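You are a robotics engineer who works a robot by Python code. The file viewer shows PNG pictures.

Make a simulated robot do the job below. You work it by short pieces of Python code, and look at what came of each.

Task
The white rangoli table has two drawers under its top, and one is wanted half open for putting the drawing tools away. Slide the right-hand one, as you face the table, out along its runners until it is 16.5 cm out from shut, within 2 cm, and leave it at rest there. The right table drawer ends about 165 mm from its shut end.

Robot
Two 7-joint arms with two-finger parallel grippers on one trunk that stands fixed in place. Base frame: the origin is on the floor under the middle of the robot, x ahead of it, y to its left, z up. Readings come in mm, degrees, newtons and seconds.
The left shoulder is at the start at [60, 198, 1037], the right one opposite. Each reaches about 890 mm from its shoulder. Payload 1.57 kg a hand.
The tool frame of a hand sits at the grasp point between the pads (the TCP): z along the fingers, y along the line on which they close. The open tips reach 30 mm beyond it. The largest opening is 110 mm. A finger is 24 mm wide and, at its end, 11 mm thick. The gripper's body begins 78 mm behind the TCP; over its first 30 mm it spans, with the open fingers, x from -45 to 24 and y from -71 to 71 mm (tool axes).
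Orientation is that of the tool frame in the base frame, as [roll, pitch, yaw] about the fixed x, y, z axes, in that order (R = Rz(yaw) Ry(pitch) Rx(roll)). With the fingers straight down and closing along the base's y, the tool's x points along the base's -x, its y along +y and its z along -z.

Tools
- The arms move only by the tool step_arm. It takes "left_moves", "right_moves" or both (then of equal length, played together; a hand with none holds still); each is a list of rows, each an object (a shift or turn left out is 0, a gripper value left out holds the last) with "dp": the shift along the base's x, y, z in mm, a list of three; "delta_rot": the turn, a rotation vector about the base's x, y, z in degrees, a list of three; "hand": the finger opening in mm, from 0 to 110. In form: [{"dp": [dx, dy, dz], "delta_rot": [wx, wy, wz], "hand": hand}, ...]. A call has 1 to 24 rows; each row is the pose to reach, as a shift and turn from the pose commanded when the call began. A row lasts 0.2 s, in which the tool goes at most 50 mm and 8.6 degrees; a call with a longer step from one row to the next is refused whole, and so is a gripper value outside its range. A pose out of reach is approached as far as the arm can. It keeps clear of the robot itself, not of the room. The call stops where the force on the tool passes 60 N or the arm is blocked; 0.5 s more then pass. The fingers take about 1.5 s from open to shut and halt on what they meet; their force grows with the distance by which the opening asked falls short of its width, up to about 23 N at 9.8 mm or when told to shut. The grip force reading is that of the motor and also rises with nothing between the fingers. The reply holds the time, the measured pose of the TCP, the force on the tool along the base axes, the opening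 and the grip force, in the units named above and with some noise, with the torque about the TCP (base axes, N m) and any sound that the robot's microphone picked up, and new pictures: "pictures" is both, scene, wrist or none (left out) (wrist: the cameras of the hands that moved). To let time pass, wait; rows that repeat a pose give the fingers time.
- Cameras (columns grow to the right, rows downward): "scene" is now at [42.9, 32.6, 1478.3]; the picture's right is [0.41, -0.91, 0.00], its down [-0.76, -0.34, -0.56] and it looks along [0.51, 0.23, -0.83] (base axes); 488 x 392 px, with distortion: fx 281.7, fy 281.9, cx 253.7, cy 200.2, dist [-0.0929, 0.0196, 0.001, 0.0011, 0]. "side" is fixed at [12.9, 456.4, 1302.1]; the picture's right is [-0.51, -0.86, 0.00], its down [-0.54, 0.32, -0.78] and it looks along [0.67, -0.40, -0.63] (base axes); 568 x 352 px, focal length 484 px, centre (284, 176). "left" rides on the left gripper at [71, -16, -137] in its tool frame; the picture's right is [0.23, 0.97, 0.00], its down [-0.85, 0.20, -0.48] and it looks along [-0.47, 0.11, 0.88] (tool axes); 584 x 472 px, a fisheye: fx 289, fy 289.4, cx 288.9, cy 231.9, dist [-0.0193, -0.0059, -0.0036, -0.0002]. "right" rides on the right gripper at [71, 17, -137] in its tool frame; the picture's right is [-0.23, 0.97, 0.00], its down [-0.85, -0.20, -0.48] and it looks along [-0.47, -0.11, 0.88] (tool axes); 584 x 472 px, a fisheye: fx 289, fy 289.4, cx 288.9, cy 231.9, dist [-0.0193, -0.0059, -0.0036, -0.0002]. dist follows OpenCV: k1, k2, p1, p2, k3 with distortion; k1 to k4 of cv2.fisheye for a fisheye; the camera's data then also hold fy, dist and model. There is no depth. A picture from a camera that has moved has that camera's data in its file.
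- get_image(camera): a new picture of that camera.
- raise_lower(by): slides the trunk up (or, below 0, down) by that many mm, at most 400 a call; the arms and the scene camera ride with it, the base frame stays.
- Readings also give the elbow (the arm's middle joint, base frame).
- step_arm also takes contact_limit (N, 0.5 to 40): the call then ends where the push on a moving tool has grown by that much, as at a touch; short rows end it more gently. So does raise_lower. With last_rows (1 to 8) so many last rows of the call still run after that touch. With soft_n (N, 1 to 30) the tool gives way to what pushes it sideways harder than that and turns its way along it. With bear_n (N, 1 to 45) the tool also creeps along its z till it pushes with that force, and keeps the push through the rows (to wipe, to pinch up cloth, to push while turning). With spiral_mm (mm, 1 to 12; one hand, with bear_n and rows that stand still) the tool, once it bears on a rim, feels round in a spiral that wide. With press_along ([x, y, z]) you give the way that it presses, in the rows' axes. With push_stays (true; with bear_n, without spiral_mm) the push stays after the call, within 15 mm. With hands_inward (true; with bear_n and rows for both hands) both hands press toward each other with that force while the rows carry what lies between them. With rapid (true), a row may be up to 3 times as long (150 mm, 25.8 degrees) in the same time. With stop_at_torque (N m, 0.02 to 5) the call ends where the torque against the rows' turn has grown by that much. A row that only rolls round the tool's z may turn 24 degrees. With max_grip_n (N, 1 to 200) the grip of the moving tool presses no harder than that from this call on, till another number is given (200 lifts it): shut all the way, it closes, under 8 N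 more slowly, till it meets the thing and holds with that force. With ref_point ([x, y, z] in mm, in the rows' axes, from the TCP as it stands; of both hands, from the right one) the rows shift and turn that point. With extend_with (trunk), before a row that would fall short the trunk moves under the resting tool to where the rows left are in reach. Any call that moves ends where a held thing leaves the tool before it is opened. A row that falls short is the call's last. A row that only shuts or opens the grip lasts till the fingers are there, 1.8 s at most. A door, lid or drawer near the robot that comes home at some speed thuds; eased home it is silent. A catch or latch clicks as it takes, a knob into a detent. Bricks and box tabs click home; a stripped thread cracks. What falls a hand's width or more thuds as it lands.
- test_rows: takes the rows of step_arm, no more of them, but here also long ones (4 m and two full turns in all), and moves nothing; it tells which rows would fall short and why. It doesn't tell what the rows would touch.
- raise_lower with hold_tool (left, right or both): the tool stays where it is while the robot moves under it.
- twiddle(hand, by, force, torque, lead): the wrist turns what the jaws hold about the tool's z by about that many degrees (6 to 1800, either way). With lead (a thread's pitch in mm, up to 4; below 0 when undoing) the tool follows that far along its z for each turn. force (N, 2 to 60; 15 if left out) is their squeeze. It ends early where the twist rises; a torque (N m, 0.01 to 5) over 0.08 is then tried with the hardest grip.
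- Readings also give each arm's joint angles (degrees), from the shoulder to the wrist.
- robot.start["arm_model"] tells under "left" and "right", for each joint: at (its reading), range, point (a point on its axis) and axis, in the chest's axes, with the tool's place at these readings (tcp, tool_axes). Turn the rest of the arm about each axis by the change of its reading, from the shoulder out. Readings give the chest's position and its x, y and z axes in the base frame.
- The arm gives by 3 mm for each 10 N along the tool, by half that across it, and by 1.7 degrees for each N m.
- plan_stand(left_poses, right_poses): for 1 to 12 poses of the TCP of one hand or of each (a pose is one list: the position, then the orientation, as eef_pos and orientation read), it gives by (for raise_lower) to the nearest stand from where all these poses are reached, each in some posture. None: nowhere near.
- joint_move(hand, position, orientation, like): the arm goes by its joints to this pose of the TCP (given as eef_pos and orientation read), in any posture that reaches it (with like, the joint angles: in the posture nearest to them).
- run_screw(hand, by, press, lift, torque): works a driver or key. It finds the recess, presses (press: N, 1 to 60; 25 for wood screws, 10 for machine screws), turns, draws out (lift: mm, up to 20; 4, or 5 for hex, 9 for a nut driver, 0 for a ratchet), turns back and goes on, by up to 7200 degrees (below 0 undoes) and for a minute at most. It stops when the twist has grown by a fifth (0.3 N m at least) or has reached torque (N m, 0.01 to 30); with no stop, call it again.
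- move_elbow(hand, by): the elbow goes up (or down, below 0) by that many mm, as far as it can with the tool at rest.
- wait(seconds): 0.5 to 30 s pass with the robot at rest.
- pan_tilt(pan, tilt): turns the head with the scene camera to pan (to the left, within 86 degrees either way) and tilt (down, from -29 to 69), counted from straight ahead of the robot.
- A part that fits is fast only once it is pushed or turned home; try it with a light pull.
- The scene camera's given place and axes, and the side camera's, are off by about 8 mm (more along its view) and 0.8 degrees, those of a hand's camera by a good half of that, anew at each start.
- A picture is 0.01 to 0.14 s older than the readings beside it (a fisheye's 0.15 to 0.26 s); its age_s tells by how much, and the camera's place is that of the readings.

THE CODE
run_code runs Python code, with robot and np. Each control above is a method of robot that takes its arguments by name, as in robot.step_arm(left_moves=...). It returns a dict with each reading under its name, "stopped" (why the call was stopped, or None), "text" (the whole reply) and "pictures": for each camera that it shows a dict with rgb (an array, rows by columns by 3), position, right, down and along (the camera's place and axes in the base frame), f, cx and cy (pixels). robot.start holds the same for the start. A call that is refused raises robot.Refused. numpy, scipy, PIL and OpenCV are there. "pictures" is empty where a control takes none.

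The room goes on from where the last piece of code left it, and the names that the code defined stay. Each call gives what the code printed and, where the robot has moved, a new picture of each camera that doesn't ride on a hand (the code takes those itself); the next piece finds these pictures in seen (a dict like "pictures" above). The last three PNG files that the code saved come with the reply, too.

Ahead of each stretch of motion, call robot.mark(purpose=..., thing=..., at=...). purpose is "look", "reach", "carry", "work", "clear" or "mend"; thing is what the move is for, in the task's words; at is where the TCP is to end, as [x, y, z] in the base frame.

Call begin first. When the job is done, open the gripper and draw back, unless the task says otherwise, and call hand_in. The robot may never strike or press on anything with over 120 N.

Request:
begin()

```text
The code runs in /workdir/runs/start0.
time_s: 0.0
left_eef_pos: [499.1, 400.4, 864.4]
left_orientation: [-179.9, -0.1, 179.9]
left_wrist_force: [-0.2, 0.0, -0.7]
left_torque: [-0.02, -0.01, 0.0]
left_grip_width: 110.0
left_finger_force: 0.0
left_joint angles: [15.9, 24.0, -5.9, 95.0, -19.9, 55.3, -10.6]
left_elbow: [211.8, 333.5, 1271.6]
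right_eef_pos: [459.9, -40.5, 904.3]
right_orientation: [179.9, -0.1, 180.0]
right_wrist_force: [-0.2, 0.4, 0.0]
right_torque: [0.0, 0.03, 0.0]
right_grip_width: 110.4
right_finger_force: 0.0
right_joint angles: [-23.8, 27.3, 1.6, 106.5, -22.6, 57.1, 39.4]
right_elbow: [218.2, -217.4, 1301.4]
trunk travel left (down, up): [-485.0, 105.0]
chest position: [1.8, 1.6, 1038.0]
chest axes: [[1.0, -0.0002, -0.0018], [0.0002, 1.0, -0.0008], [0.0018, 0.0008, 1.0]]
head pan, tilt: [24.0, 55.9]
at 0 s; pictures: scene, side
```

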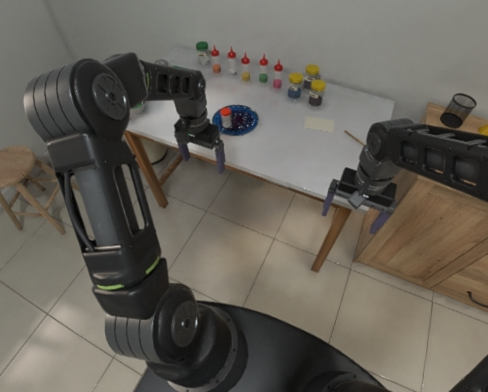

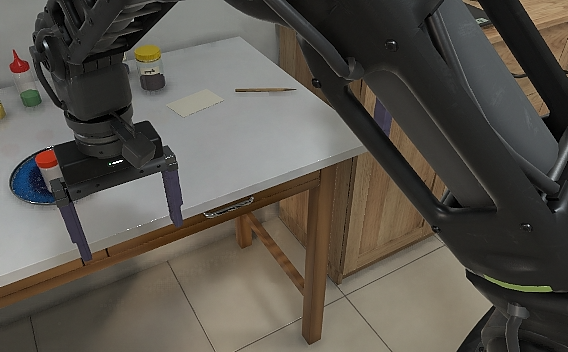

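```python
from PIL import Image
import cv2
print(robot.start.keys())
P={}
for c in ['scene','side','left','right']:
    r=robot.get_image(camera=c)
    p=r['pictures'][c]; P[c]=p
    print(c,{k:v for k,v in p.items() if k!='rgb'})
def save(p,name,s=2,box=None):
    im=Image.fromarray(p['rgb'])
    if box: im=im.crop(box)
    im.resize((im.width*s,im.height*s),Image.BICUBIC).save(name)
save(P['side'],'side.png',3);save(P['left'],'left.png');save(P['right'],'right.png')
print(robot.start['arm_model'])
```

```text
dict_keys(['stopped', 'text', 'time_s', 'left_eef_pos', 'left_orientation', 'left_wrist_force', 'left_torque', 'left_grip_width', 'left_finger_force', 'left_joint angles', 'left_elbow', 'right_eef_pos', 'right_orientation', 'right_wrist_force', 'right_torque', 'right_grip_width', 'right_finger_force', 'right_joint angles', 'right_elbow', 'trunk travel left (down, up)', 'chest position', 'chest axes', 'head pan, tilt', 'pictures', 'arm_model'])
scene {'position': array([  42.9,   32.6, 1478.3]), 'right': array([ 0.4067, -0.9136,  0.    ]), 'down': array([-0.7577, -0.3373, -0.5586]), 'along': array([ 0.5103,  0.2271, -0.8294]), 'f': 281.7, 'cx': 253.7, 'cy': 200.2, 'fy': 281.9, 'dist': array([-0.0929,  0.0196,  0.001 ,  0.0011,  0.    ]), 'model': 'radial', 'age_s': 0.04}
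side {'position': array([  12.9,  456.4, 1302.1]), 'right': array([-0.5073, -0.8617,  0.    ]), 'down': array([-0.5404,  0.3182, -0.7789]), 'along': array([ 0.6712, -0.3952, -0.6271]), 'f': 483.6, 'cx': 284.0, 'cy': 176.0, 'age_s': 0.035}
left {'position': array([ 430.1,  384.9, 1001.6]), 'right': array([-2.288e-01,  9.734e-01, -4.000e-04]), 'down': array([0.8555, 0.2013, 0.4771]), 'along': array([ 0.4644,  0.1087, -0.8788]), 'f': 289.0, 'cx': 288.9, 'cy': 231.9, 'fy': 289.4, 'dist': array([-0.0193, -0.0059, -0.0036, -0.0002]), 'model': 'fisheye', 'age_s': 0.179}
right {'position': array([ 388.6,  -22.9, 1042.8]), 'right': array([ 2.275e-01,  9.738e-01, -9.000e-04]), 'down': array([ 0.856 , -0.1995,  0.4768]), 'along': array([ 0.4642, -0.1092, -0.879 ]), 'f': 289.0, 'cx': 288.9, 'cy': 231.9, 'fy': 289.4, 'dist': array([-0.0193, -0.0059, -0.0036, -0.0002]), 'model': 'fisheye', 'age_s': 0.197}
{'left': {'at': [15.87, 23.96, -5.94, 95.05, -19.88, 55.27, -10.6], 'range': [[-129.0, 129.0], [-84.0, 118.0], [-147.0, 147.0], [2.0, 147.0], [-164.0, 164.0], [-81.0, 81.0], [-172.0, 172.0]], 'point': [[58.4, 142.7, -150.1], [58.2, 197.6, 0.5], [94.1, 236.1, 76.4], [208.6, 332.8, 235.5], [312.0, 364.7, 202.6], [496.4, 399.2, 73.4], [496.6, 399.2, 3.4]], 'axis': [[-0.0017, 0.3421, 0.9397], [-0.2729, 0.9038, -0.3296], [-0.3892, -0.417, -0.8213], [-0.3625, 0.889, -0.2796], [-0.8093, -0.1515, 0.5676], [-0.1838, 0.983, 0.0004], [-0.0025, -0.0009, 1.0]], 'slides': [False, False, False, False, False, False, False], 'tcp': [497.0, 399.4, -169.7], 'tool_axes': [[-1.0, 0.0002, -0.0025], [0.0002, 1.0, 0.0009], [0.0025, 0.0009, -1.0]]}, 'right': {'at': [-23.77, 27.34, 1.61, 106.5, -22.57, 57.11, 39.43], 'range': [[-129.0, 129.0], [-84.0, 118.0], [-147.0, 147.0], [2.0, 147.0], [-164.0, 164.0], [-81.0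, 81.0], [-172.0, 172.0]], 'point': [[58.4, -144.2, -150.3], [58.2, -199.3, 0.2], [96.9, -211.4, 83.2], [216.1, -221.1, 266.2], [308.4, -163.1, 236.2], [456.5, -41.4, 113.1], [456.7, -41.3, 43.1]], 'axis': [[0.0017, 0.3437, -0.9391], [-0.4036, 0.8594, 0.3138], [0.4188, -0.1314, 0.8986], [-0.4263, 0.8452, 0.3223], [0.6499, 0.534, -0.5408], [-0.6352, 0.7724, -0.0005], [0.0024, 0.0013, -1.0]], 'slides': [False, False, False, False, False, False, False], 'tcp': [457.1, -41.1, -129.9], 'tool_axes': [[-1.0, 0.0, -0.0024], [0.0, 1.0, 0.0013], [0.0024, 0.0013, -1.0]]}}
at 0 s; pictures: side.png, left.png, right.png
```

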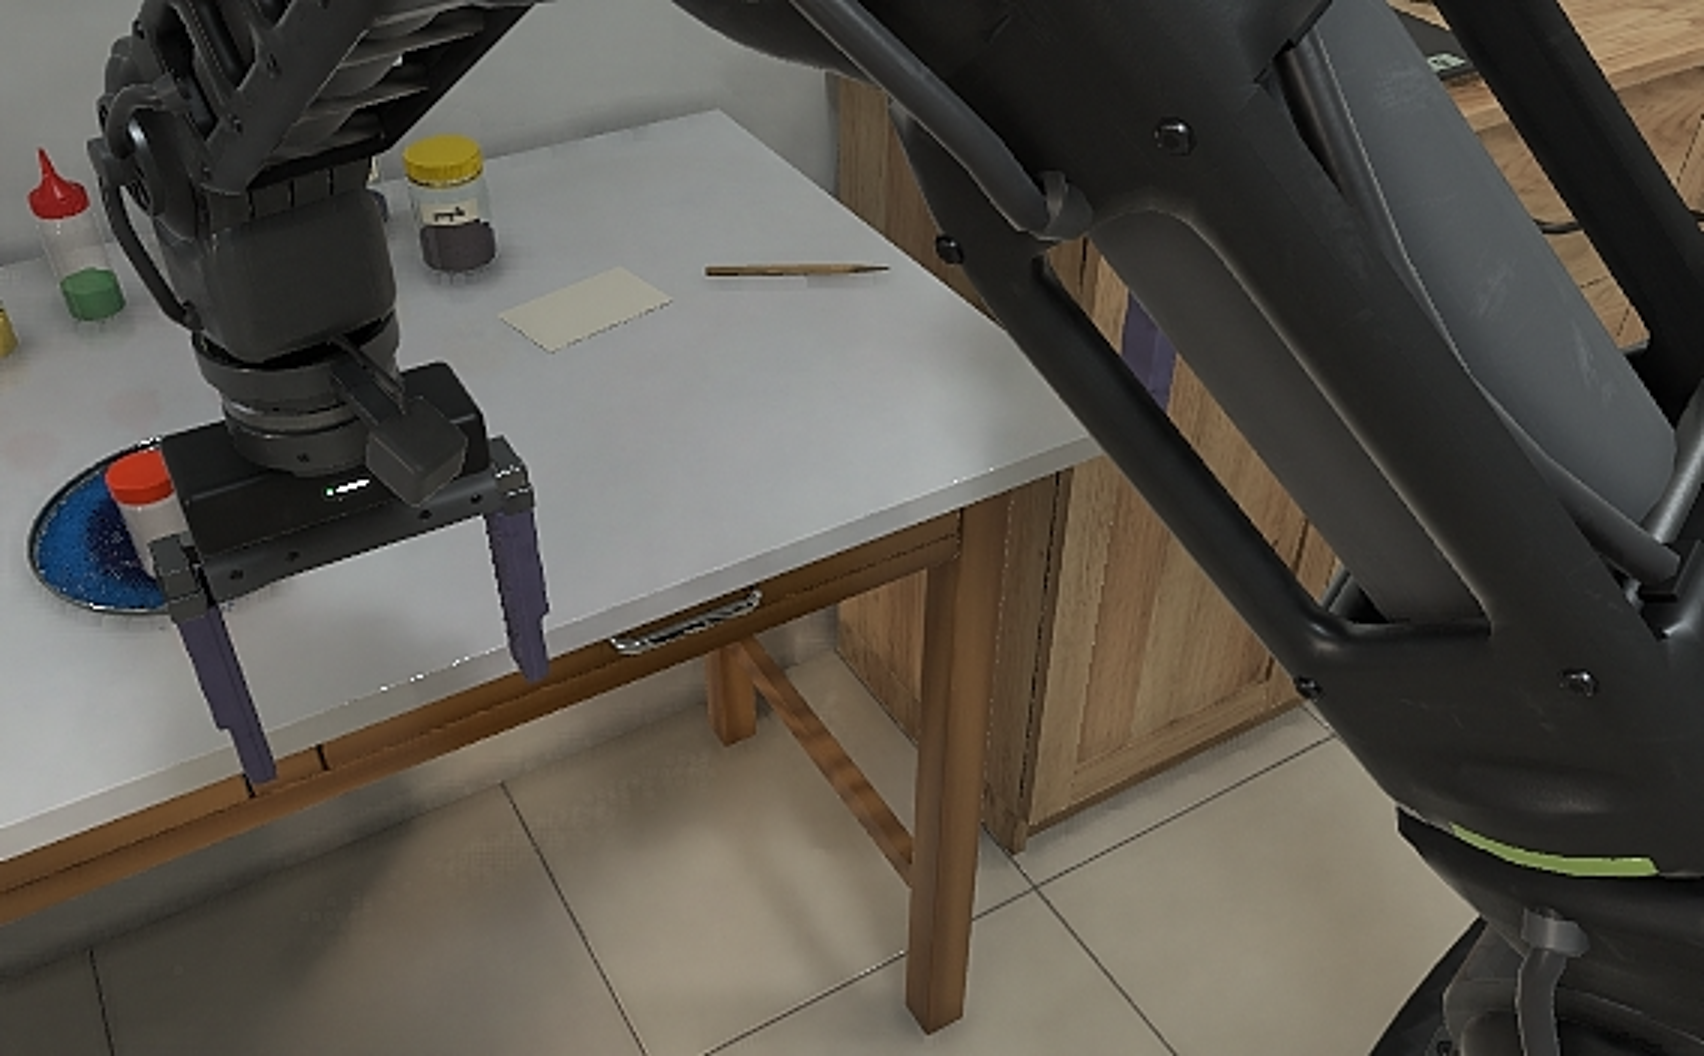

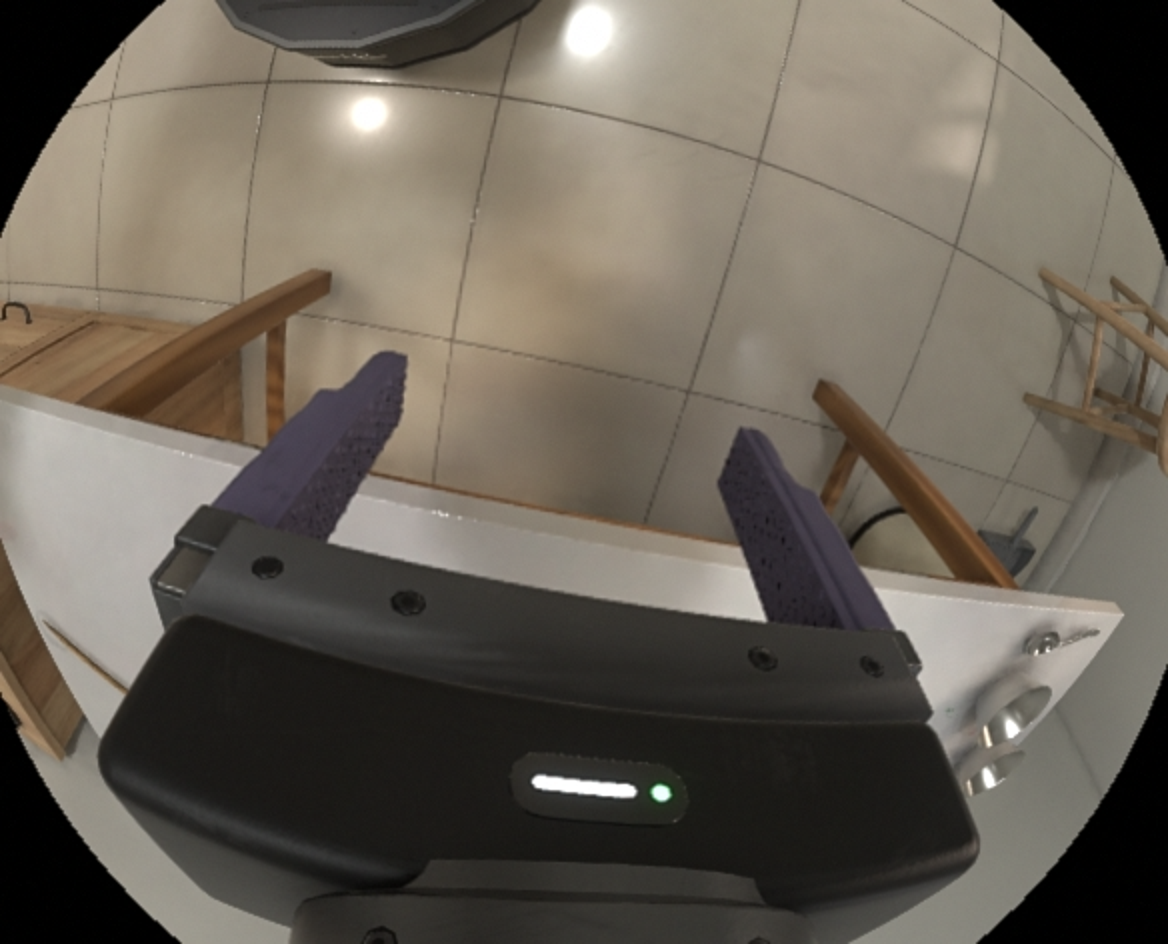

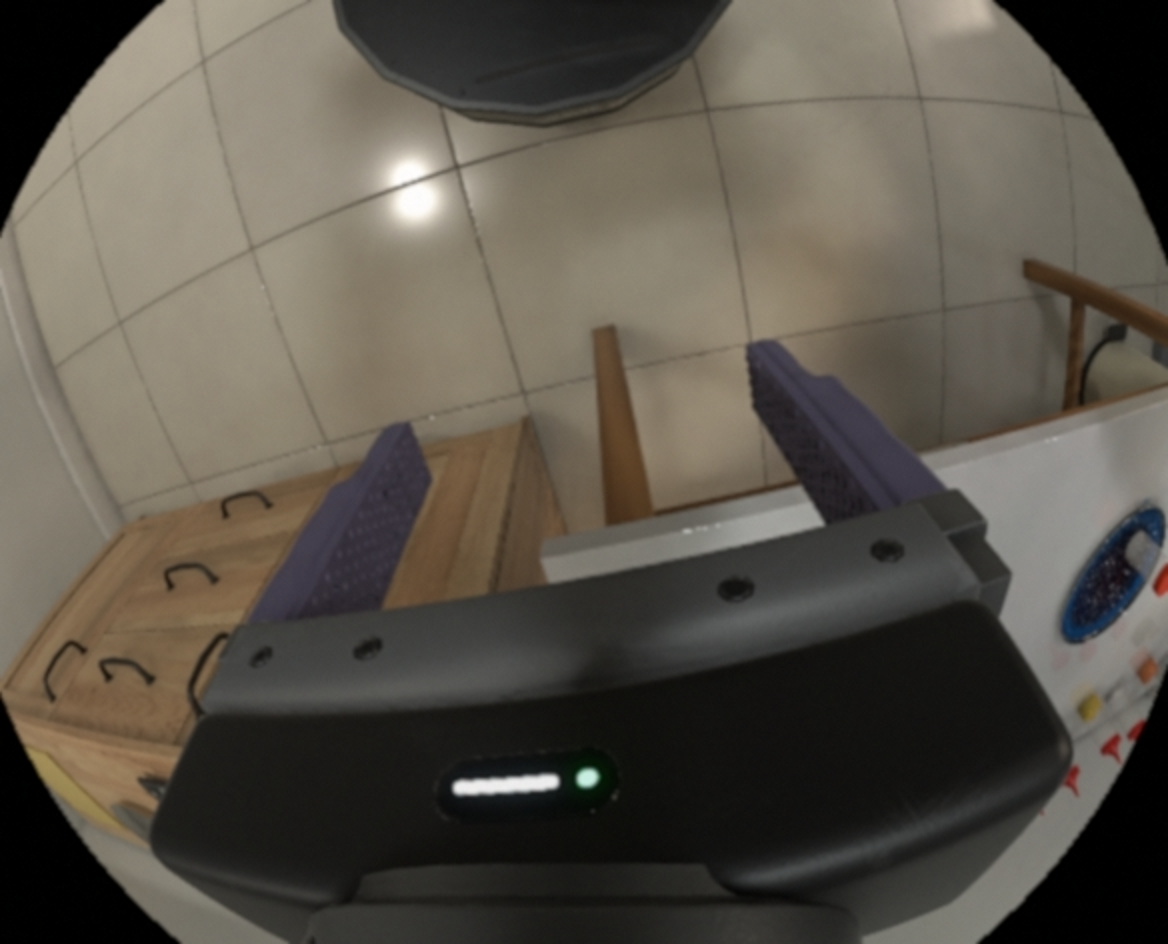

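```python
def avg(c,n=6):
    ps=[robot.get_image(camera=c)['pictures'][c] for i in range(n)]
    p=dict(ps[-1]); p['rgb']=np.mean([q['rgb'].astype(float) for q in ps],0).round().astype(np.uint8); return p
P['side']=avg('side');P['scene']=avg('scene')
save(P['side'],'side.png',12,(180,170,290,240));save(P['scene'],'scene.png',4,(100,20,430,290))
save(P['left'],'left.png',5,(0,160,250,300))
```

```text
at 0 s; pictures: side.png, scene.png, left.png
```

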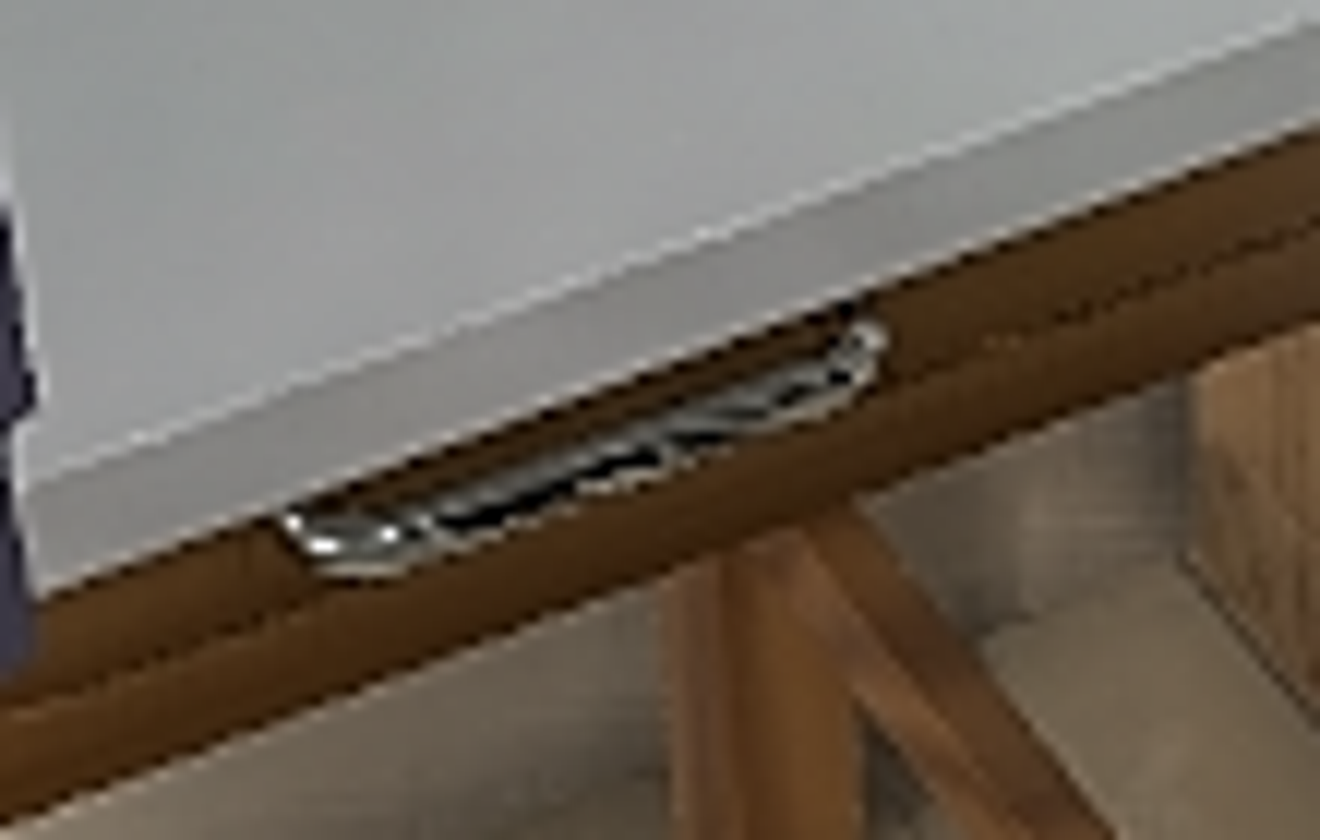

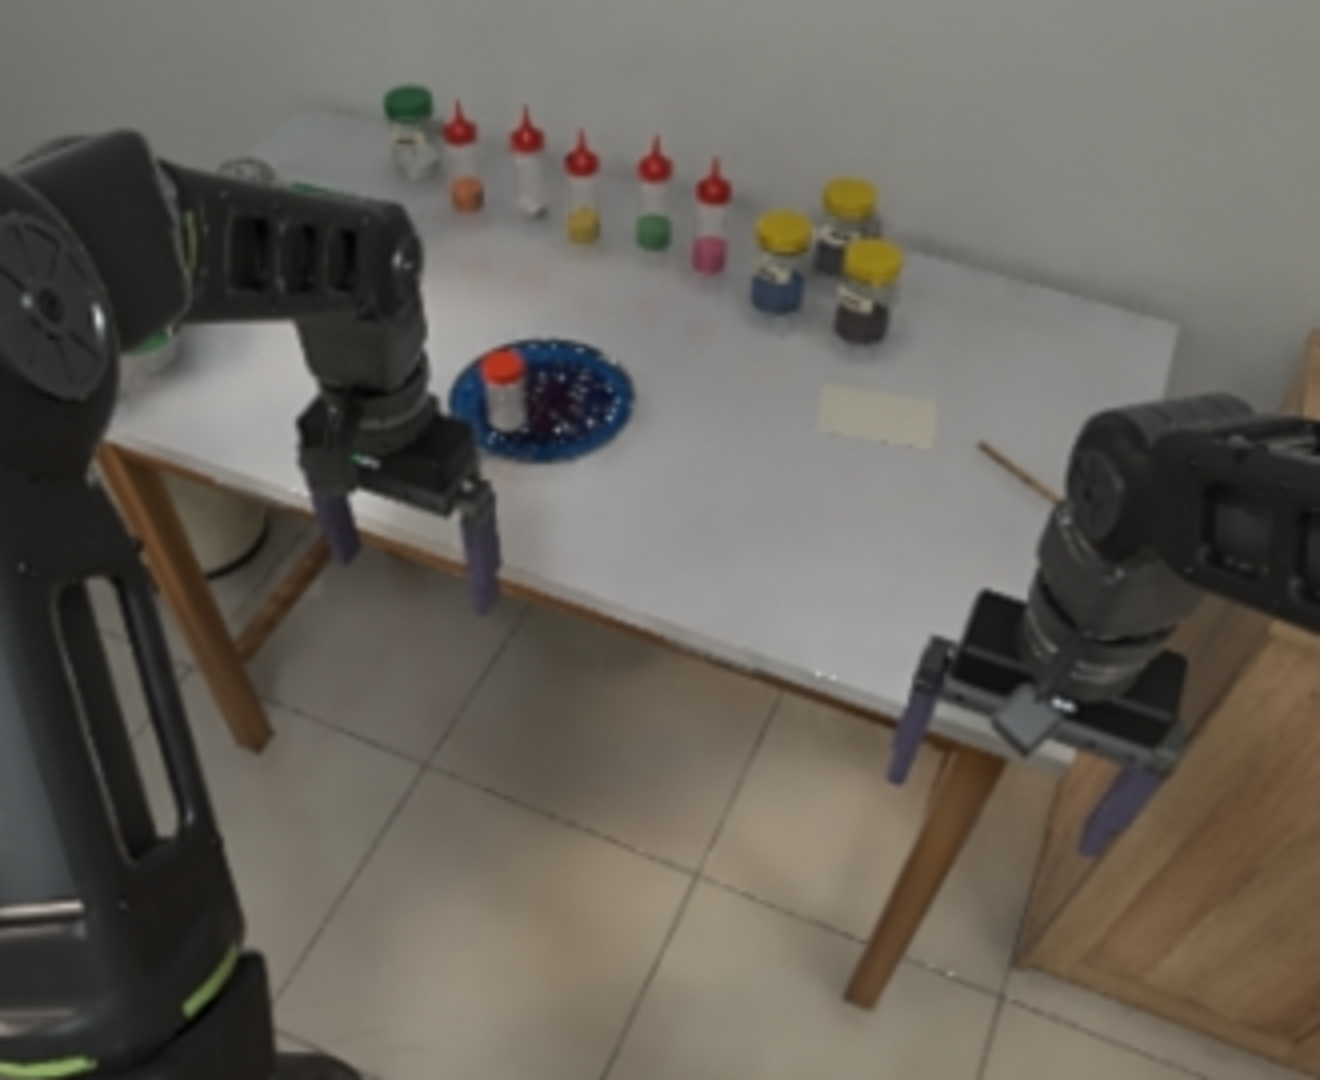

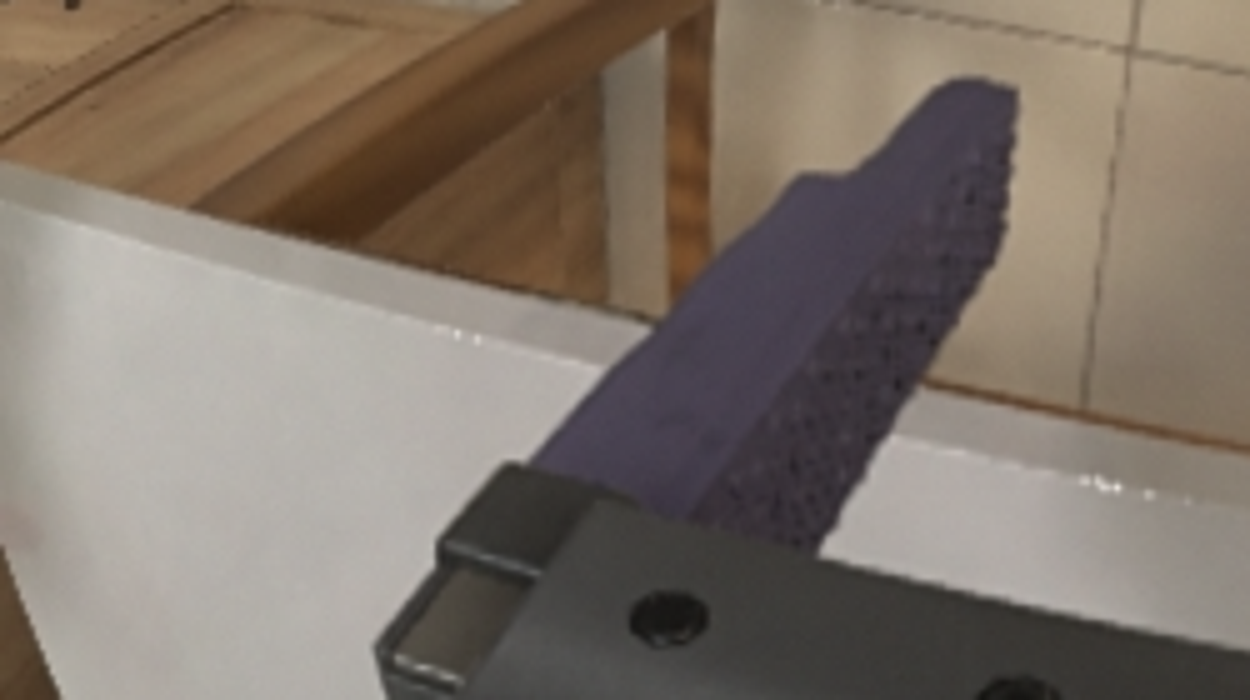

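```python
np.set_printoptions(precision=1,suppress=True)
def ray(p,u,v):
    K=np.array([[p['f'],0,p['cx']],[0,p.get('fy',p['f']),p['cy']],[0,0,1]])
    pt=np.array([[[u,v]]],float)
    m=p.get('model')
    if m=='fisheye': x,y=cv2.fisheye.undistortPoints(pt,K,np.array(p['dist']))[0,0]
    elif m: x,y=cv2.undistortPoints(pt,K,np.array(p['dist']))[0,0]
    else: x,y=(u-p['cx'])/p['f'],(v-p['cy'])/p['f']
    d=x*p['right']+y*p['down']+p['along']; return np.array(p['position']),d/np.linalg.norm(d)
def proj(p,X):
    X=np.atleast_2d(X).astype(float)-p['position']; c=np.stack([X@p['right'],X@p['down'],X@p['along']],1)
    K=np.array([[p['f'],0,p['cx']],[0,p.get('fy',p['f']),p['cy']],[0,0,1]])
    m=p.get('model')
    if m=='fisheye': return cv2.fisheye.projectPoints(c[None],np.zeros(3),np.zeros(3),K,np.array(p['dist']))[0][0]
    return cv2.projectPoints(c,np.zeros(3),np.zeros(3),K,np.array(p['dist']) if m else None)[0][:,0]
def tri(*rs):
    A=sum(np.eye(3)-np.outer(d,d) for o,d in rs); b=sum((np.eye(3)-np.outer(d,d))@o for o,d in rs)
    X=np.linalg.solve(A,b); return X,np.array([np.linalg.norm(np.cross(X-o,d)) for o,d in rs])
def pl(r,ax,val):
    o,d=r; return o+d*(val-o[ax])/d[ax]
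S=lambda u,v:ray(P['side'],u/3,v/3)
C=lambda u,v:ray(P['scene'],100+u/4,20+v/4)
L=lambda u,v:ray(P['left'],u/2,v/2)
Rr=lambda u,v:ray(P['right'],u/2,v/2)
print('back right corner',tri(S(720,109),C(1177,325)))
print('card',tri(S(552,352),C(819,431)),tri(S(672,300),C(932,447)),tri(S(620,267),C(936,398)),tri(S(499,316),C(823,384)))
print('stick',tri(S(706,271),C(981,444)))
print('front right top',tri(Rr(541,558),C(1073,753)))
print('leg foot',tri(S(928,1034),C(845,998),L(331,272),Rr(615,324)))
for r in (S(928,1034),C(845,998),L(331,272),Rr(615,324)): print(pl(r,2,0))
print('left leg foot')
for r in (C(260,754),L(819,379),Rr(1024,259)): print(pl(r,2,0))
print('tile')
for r in (S(1035,887),C(1003,996),L(243,303),Rr(524,393)): print(pl(r,2,0))
for z in (720,740,760):
    print(z)
    for r in (S(0,830),S(460,661),S(1085,437),C(820,675),C(300,492),C(560,578),L(440,513),L(1122,614),L(92,427),Rr(541,558),Rr(700,530),Rr(1150,402)): print('  ',pl(r,2,z))
```

```text
back right corner (array([1216. , -108.9,  744.4]), array([3.7, 3.7]))
card (array([879. , 191.5, 750.2]), array([3.5, 3.5])) (array([903.7,  86.4, 749.5]), array([3.4, 3.4])) (array([972. , 100. , 750.2]), array([2., 2.])) (array([942.4, 208.1, 753. ]), array([2.8, 2.8]))
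stick (array([929.8,  44.7, 749.2]), array([4.3, 4.3]))
front right top (array([ 652.9, -114.9,  688.5]), array([2.6, 2.6]))
leg foot (array([672.8, -26.2,  -8.3]), array([ 5.5, 11.2,  2.8,  8. ]))
[673.8 -20.8   0. ]
[663.4 -35.6   0. ]
[673.5 -24.1   0. ]
[668.7 -18.5   0. ]
left leg foot
[669.3 919.9   0. ]
[668.2 924.4   0. ]
[658.3 941.    0. ]
tile
[ 764.9 -218.8   -0. ]
[ 753. -236.    0.]
[ 759.5 -217.5    0. ]
[ 763.6 -218.6    0. ]
720
   [644.7 587.  720. ]
   [645.2 345.4 720. ]
   [ 640.7 -100.8  720. ]
   [621.5 102.2 720. ]
   [627.5 621.4 720. ]
   [629.4 347.  720. ]
   [630.1 347.5 720. ]
   [ 627.1 1079.5  720. ]
   [630.3  68.3 720. ]
   [ 626.7 -105.4  720. ]
   [629.    7.6 720. ]
   [618.4 489.3 720. ]
740
   [623.  582.5 740. ]
   [623.5 349.2 740. ]
   [619.1 -81.7 740. ]
   [606.2 100.4 740. ]
   [612.1 605.9 740. ]
   [613.9 338.7 740. ]
   [615.9 350.1 740. ]
   [ 613.1 1030.2  740. ]
   [616.1  90.8 740. ]
   [ 611.9 -100.3  740. ]
   [614.1   5.7 740. ]
   [604.1 457.5 740. ]
760
   [601.3 578.  760. ]
   [601.7 353.  760. ]
   [597.5 -62.5 760. ]
   [591.   98.5 760. ]
   [596.7 590.4 760. ]
   [598.4 330.4 760. ]
   [601.7 352.8 760. ]
   [599.1 980.9 760. ]
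   [601.9 113.3 760. ]
   [597.2 -95.2 760. ]
   [599.2   3.8 760. ]
   [589.9 425.8 760. ]
at 0 s; pictures: none, as the robot has not moved
```

```python
Z=lambda u,v:ray(P['side'],180+u/12,170+v/12)
print('top edge',pl(Z(660,250),2,750),'under',pl(Z(660,368),0,612))
for x in (655,665,675):
    print(x,'drawer bottom',pl(Z(180,655),0,x),'rail bottom',pl(Z(400,668),0,x),'top visible',pl(Z(660,368),0,x),'left end',pl(S(326,769),0,x),'right end',pl(S(961,528),0,x), 'left drawer end',pl(S(251,796),0,x))
for x in (620,630,640,650):
    print(x,'bar',pl(Z(340,555),0,x),pl(Z(620,465),0,x),pl(Z(860,365),0,x), pl(Z(610,432),0,x),pl(Z(630,492),0,x))
from scipy.spatial.transform import Rotation as Rot
def ori(R): return Rot.from_matrix(R).as_euler('xyz',degrees=True)
def Rof(o): return Rot.from_euler('xyz',o,degrees=True).as_matrix()
def Rg(tilt,sgn,yaw=0):
    t=np.radians(tilt); z=np.array([np.cos(t),0,-np.sin(t)]); x=np.array([0,sgn,0.]); y=np.cross(z,x)
    return Rot.from_euler('z',yaw,degrees=True).as_matrix()@np.stack([x,y,z],1)
st=robot.start
for hand in ('left','right'):
  for tilt in (0,15,25):
    for sgn in (1,-1):
        R=Rg(tilt,sgn); o=list(ori(R))
        poses=[[x,205,670]+o for x in (635,550,470,410)]
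        r=robot.plan_stand(**{hand+'_poses':poses})
        print(hand,tilt,sgn,np.array(o),r['text'][:300])
```

```text
top edge [611.7 203.6 750. ] under [612.  205.  727.3]
655 drawer bottom [655.  271.4 664.4] rail bottom [655.  236.2 643.9] top visible [655.  187.  686.1] left end [655.  431.3 667.4] right end [655.  -10.1 666.1] left drawer end [655.  473.3 668.7]
665 drawer bottom [665.  268.5 654.5] rail bottom [665.  232.7 633.7] top visible [665.  182.8 676.5] left end [665.  430.9 657.6] right end [665.  -17.4 656.2] left drawer end [665.  473.5 658.8]
675 drawer bottom [675.  265.6 644.6] rail bottom [675.  229.3 623.4] top visible [675.  178.6 666.9] left end [675.  430.5 647.7] right end [675.  -24.6 646.3] left drawer end [675.  473.8 648.9]
620 bar [620.  255.2 706.8] [620.  209.5 703.5] [620.  168.4 705.2] [620.  210.6 710.8] [620.  208.3 697.3]
630 bar [630.  251.8 697. ] [630.  205.4 693.6] [630.  163.7 695.4] [630.  206.6 701. ] [630.  204.2 687.4]
640 bar [640.  248.5 687.1] [640.  201.4 683.8] [640.  158.9 685.6] [640.  202.5 691.3] [640.  200.1 677.4]
650 bar [650.  245.2 677.3] [650.  197.3 673.9] [650.  154.2 675.7] [650.  198.5 681.6] [650.  196.  667.5]
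left 0 1 [90.  0. 90.] by: 0.0
left 0 -1 [-90.   0. -90.] by: 0.0
left 15 1 [105.   0.  90.] by: 0.0
left 15 -1 [-105.    0.  -90.] by: 0.0
left 25 1 [115.   0.  90.] by: 100.0
left 25 -1 [-115.    0.  -90.] by: 100.0
right 0 1 [90.  0. 90.] by: None
right 0 -1 [-90.   0. -90.] by: None
right 15 1 [105.   0.  90.] by: -200.0
right 15 -1 [-105.    0.  -90.] by: -200.0
right 25 1 [115.   0.  90.] by: -200.0
right 25 -1 [-115.    0.  -90.] by: -200.0
at 0 s; pictures: scene, side
```

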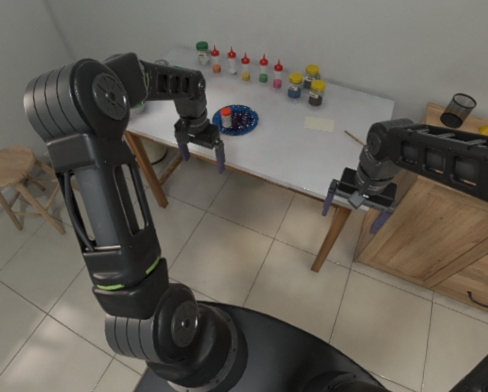

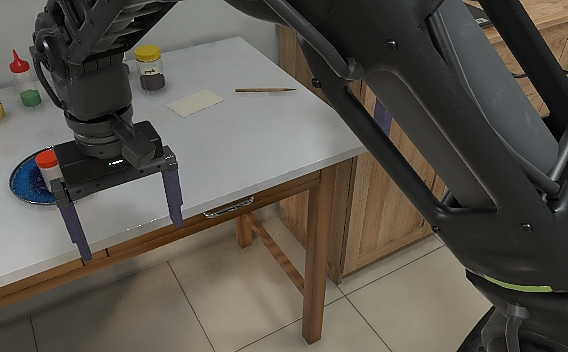

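```python
def path(p0,R0,p1,R1,n,h0=None,h1=None,ctrl=None):
    p0=np.array(p0,float);p1=np.array(p1,float)
    rv=Rot.from_matrix(R1@R0.T).as_rotvec(degrees=True); rows=[]
    for i in range(1,n+1):
        t=i/n; s=0.5*t+0.5*(3*t*t-2*t**3)
        p=p0+(p1-p0)*s if ctrl is None else (1-s)**2*p0+2*s*(1-s)*np.array(ctrl)+s*s*p1
        row={'dp':[float(a) for a in p-p0],'delta_rot':[float(a) for a in rv*s]}
        if h1 is not None: row['hand']=float(h1 if h0 is None else h0+(h1-h0)*t)
        rows.append(row)
    return rows
p0=np.array(st['left_eef_pos']);R0=Rof(st['left_orientation'])
for tilt in (0,5):
  for sgn in (1,-1):
    R1=Rg(tilt,sgn)
    rows=path(p0,R0,[540,203,685],R1,18)
    for x in (590,630,580,520,465,420):
        rows.append({'dp':list(np.array([x,203,685])-p0),'delta_rot':rows[17]['delta_rot']})
    r=robot.test_rows(left_moves=rows)
    print(tilt,sgn,r['text'])
print(r.keys())
```

```text
0 1 left hand would fall short: row 18, 21, 22, 23, 24 (row 18: joint 2, 6 at its end (1 is at the shoulder); short by 8.0 mm and 4.0 degrees; another posture of the arm reaches the last pose; with extend_with the robot looks for a place from which the rows are in reach)
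0 -1 every row is in reach
5 1 left hand would fall short: row 22, 23, 24 (row 22: joint 2, 6 at its end (1 is at the shoulder); short by 20.0 mm and 1.0 degrees; another posture of the arm reaches the last pose; with extend_with the robot looks for a place from which the rows are in reach)
5 -1 every row is in reach
dict_keys(['stopped', 'text', 'every row is in reach', 'pictures'])
at 0 s; pictures: scene, side
```

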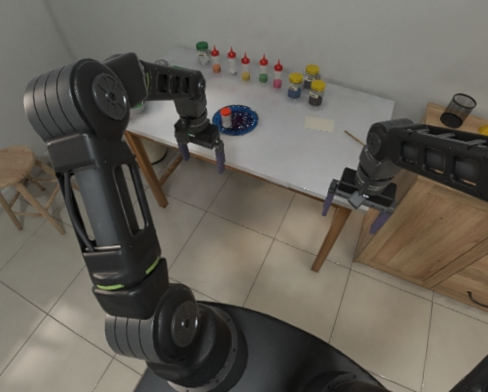

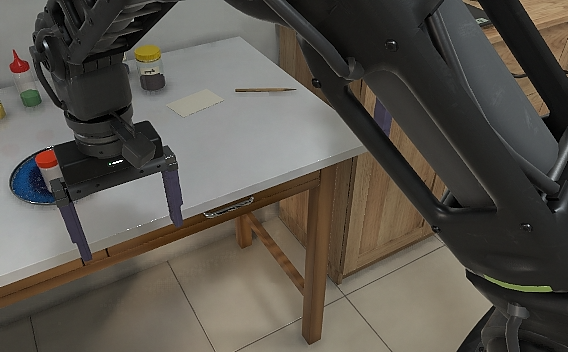

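```python
R1=Rg(0,-1)
robot.mark(purpose="reach",thing="right table drawer handle",at=[540,203,685])
rows=path(p0,R0,[540,203,685],R1,19,110,36)
r=robot.step_arm(left_moves=rows)
print(r['text'])
A=avg('left',4); save(A,'left.png')
```

```text
time_s: 5.1
left_eef_pos: [541.5, 203.5, 686.2]
left_orientation: [-90.4, 0.1, -90.0]
left_wrist_force: [0.7, 0.1, -0.2]
left_torque: [-0.02, -0.02, 0.04]
left_grip_width: 35.8
left_finger_force: 0.1
left_joint angles: [101.4, 117.9, 45.4, 111.4, -79.0, -39.2, 19.4]
left_elbow: [30.7, 384.5, 791.4]
right_eef_pos: [460.2, -40.5, 904.2]
right_orientation: [180.0, -0.1, 180.0]
right_wrist_force: [0.0, -0.2, 0.0]
right_torque: [-0.01, 0.02, 0.01]
right_grip_width: 110.4
right_finger_force: 0.0
right_joint angles: [-23.7, 27.6, 1.6, 106.2, -22.5, 57.2, 39.4]
right_elbow: [217.1, -218.6, 1304.3]
left joints allow a turn about the tool's z of: [210.0, -150.0]
trunk travel left (down, up): [-485.0, 105.0]
chest position: [1.4, 0.2, 1036.8]
chest axes: [[1.0, 0.0, -0.0012], [0.0, 1.0, -0.0006], [0.0012, 0.0006, 1.0]]
head pan, tilt: [24.0, 55.9]
at 5 s; pictures: scene, side, left.png
```

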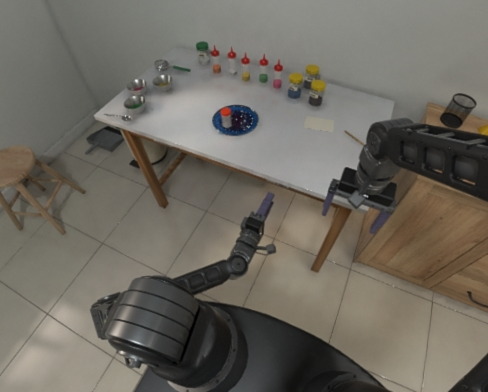

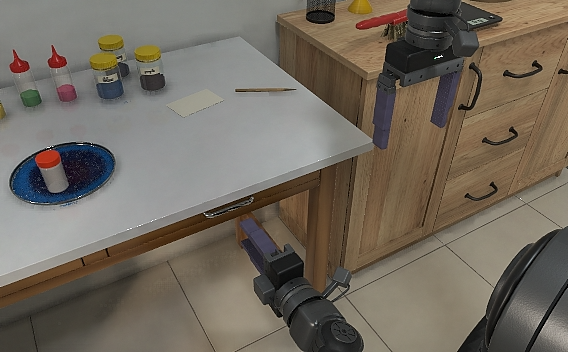

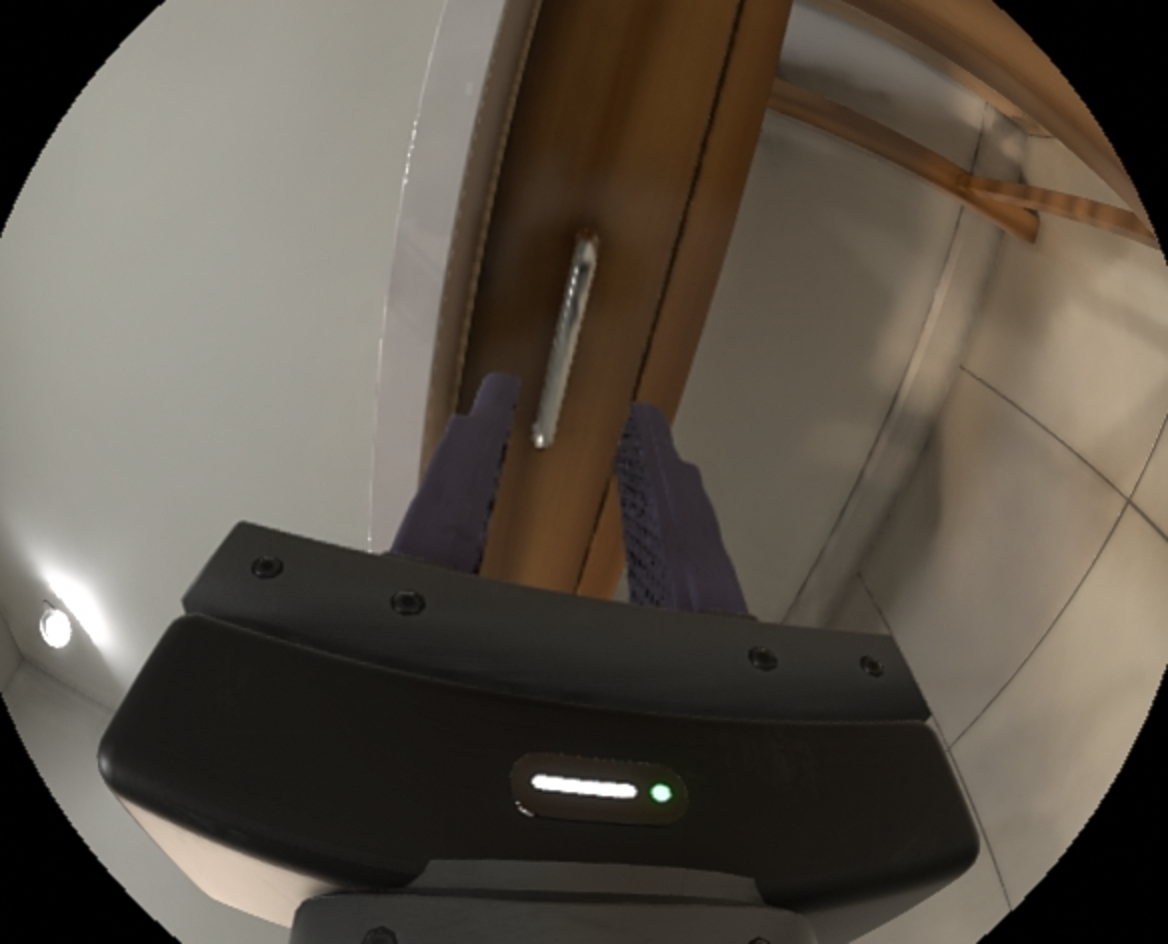

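```python
SA=avg('side');CA=avg('scene')
La=lambda u,v:ray(A,u/2,v/2)
print(A['position'])
print('mid',tri(La(564,348),Z(620,465)))
print('left end',tri(La(541,441),Z(325,548)))
print('right end',tri(La(586,255),Z(865,355)))
for x in (610,635,645,665,675):
    print(x,'handle',pl(La(564,348),0,x),pl(La(541,447),0,x),pl(La(588,235),0,x),'w',pl(La(553,346),0,x)[2]-pl(La(576,351),0,x)[2])
    print('   top',pl(La(382,330),0,x),'under',pl(La(438,330),0,x),'drw top',pl(La(470,330),0,x),'drw bot',pl(La(656,330),0,x),'rail',pl(La(703,330),0,x))
def lineY(r1,r2):
    (o1,d1),(o2,d2)=r1,r2
    t=np.linalg.solve(np.array([[d1[0],-d2[0]],[d1[2],-d2[2]]]),(o2-o1)[[0,2]]); return o1+t[0]*d1
print('edge',lineY(La(382,330),Z(660,250)),lineY(La(438,330),Z(660,368)),'drawer bottom',lineY(La(656,330),Z(180,655)),'rail',lineY(La(703,330),Z(400,668)))
T=np.array(r['left_eef_pos']);RT=Rof(r['left_orientation'])
tips=np.array([T+RT@np.array([a,b,30]) for a in (-12,12) for b in (-29,-18,18,29)])
def overlay(p,pts,name,s,box):
    im=np.array(Image.fromarray(p['rgb']).crop(box).resize(((box[2]-box[0])*s,(box[3]-box[1])*s),Image.BICUBIC))
    for u,v in proj(p,pts): cv2.circle(im,(int((u-box[0])*s),int((v-box[1])*s)),3,(0,255,0),-1)
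    Image.fromarray(im).save(name)
overlay(SA,tips,'side.png',10,(190,180,310,280));overlay(A,tips,'left.png',6,(170,100,370,260))
```

```text
[405.3 133.6 704.6]
mid (array([631.8, 203.9, 692.9]), array([1.2, 1.2]))
left end (array([637.8, 250.7, 693.2]), array([1.4, 1.4]))
right end (array([632.1, 162.5, 694.2]), array([1.1, 1.1]))
610 handle [610.  196.2 694.7] [610.  238.2 694.8] [610.  153.3 695.7] w 8.694145154927128
   top [610.  202.8 763.9] under [610.  198.9 742.1] drw top [610.  196.6 730.1] drw bot [610.  181.6 663.4] rail [610.  177.1 646.3]
635 handle [635.  203.8 693.5] [635.  251.  693.6] [635.  155.7 694.6] w 9.755960635499491
   top [635.  211.2 771.1] under [635.  206.8 746.6] drw top [635.  204.3 733.2] drw bot [635.  187.4 658.4] rail [635.  182.4 639.1]
645 handle [645.  206.9 693. ] [645.  256.1 693.1] [645.  156.7 694.2] w 10.180686827728437
   top [645.  214.6 774. ] under [645.  210.  748.5] drw top [645.  207.3 734.5] drw bot [645.  189.8 656.3] rail [645.  184.5 636.3]
665 handle [665. 213. 692.] [665.  266.3 692.1] [665.  158.6 693.3] w 11.030139212186327
   top [665.  221.3 779.8] under [665.  216.4 752.1] drw top [665.  213.5 737. ] drw bot [665.  194.4 652.3] rail [665.  188.8 630.6]
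675 handle [675.  216.  691.5] [675.  271.4 691.7] [675.  159.6 692.9] w 11.454865404415386
   top [675.  224.7 782.7] under [675.  219.6 754. ] drw top [675.  216.6 738.2] drw bot [675.  196.8 650.3] rail [675.  190.9 627.7]
edge [599.8 199.3 760.9] [598.8 195.3 740. ] drawer bottom [667.8 195.1 651.8] rail [669.2 189.7 629.4]
at 5 s; pictures: side.png, left.png
```

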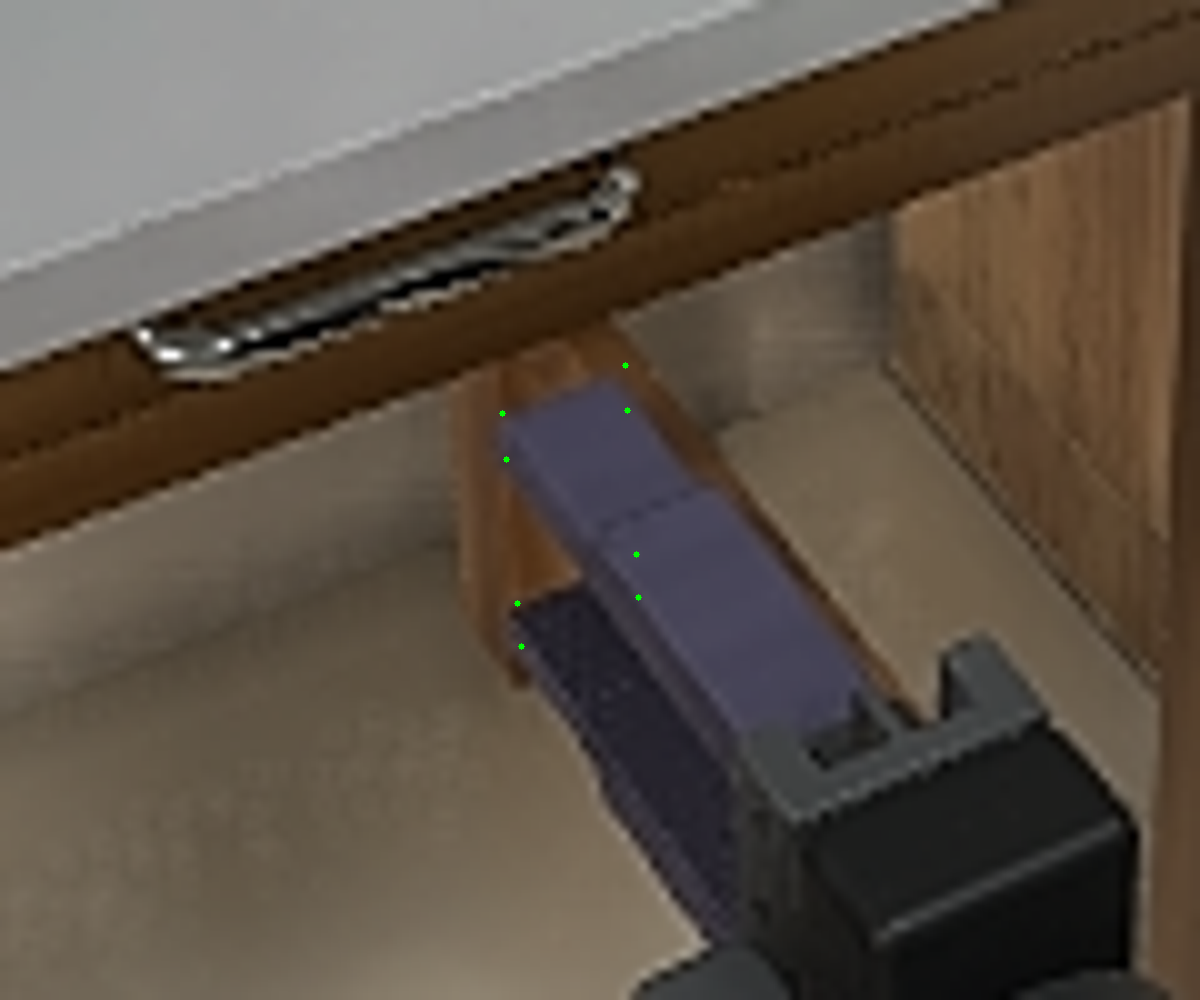

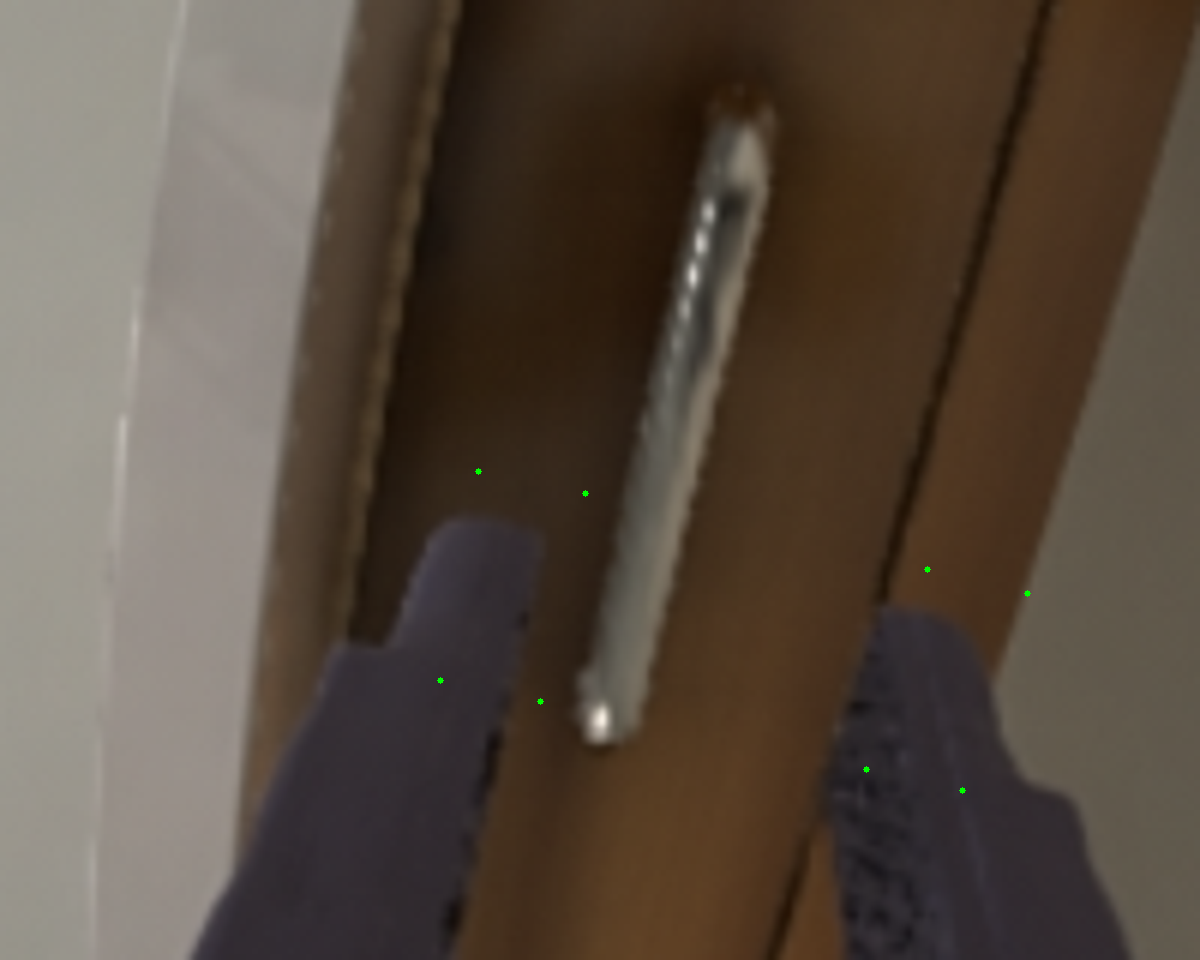

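```python
robot.mark(purpose="reach",thing="right table drawer handle",at=[628,202,689])
rows=path([0,0,0],R1,[86,-1,3],R1,8,None,30)
r=robot.step_arm(left_moves=rows)
print(r['text'])
B=avg('left',4); save(B,'left.png'); SB=avg('side',4); save(SB,'side.png',10,(180,170,300,270))
```

```text
time_s: 7.3
left_eef_pos: [625.7, 201.7, 689.8]
left_orientation: [-90.1, -0.4, -90.0]
left_wrist_force: [0.5, 0.1, -0.3]
left_torque: [-0.01, -0.02, 0.03]
left_grip_width: 29.4
left_finger_force: 0.0
left_joint angles: [75.9, 108.8, 49.2, 99.1, -64.1, -50.4, 26.8]
left_elbow: [155.7, 408.2, 830.0]
right_eef_pos: [460.0, -40.4, 904.3]
right_orientation: [180.0, -0.1, 180.0]
right_wrist_force: [-0.3, -0.4, -0.8]
right_torque: [0.03, 0.01, 0.01]
right_grip_width: 110.4
right_finger_force: 0.1
right_joint angles: [-23.8, 27.5, 1.6, 106.4, -22.6, 57.2, 39.4]
right_elbow: [219.5, -223.6, 1302.2]
left joints allow a turn about the tool's z of: [220.0, -150.0]
trunk travel left (down, up): [-485.0, 105.0]
chest position: [1.8, 0.3, 1037.2]
chest axes: [[1.0, 0.0, -0.0016], [0.0, 1.0, -0.0006], [0.0016, 0.0006, 1.0]]
head pan, tilt: [24.0, 55.9]
at 7 s; pictures: scene, side, left.png, side.png
```

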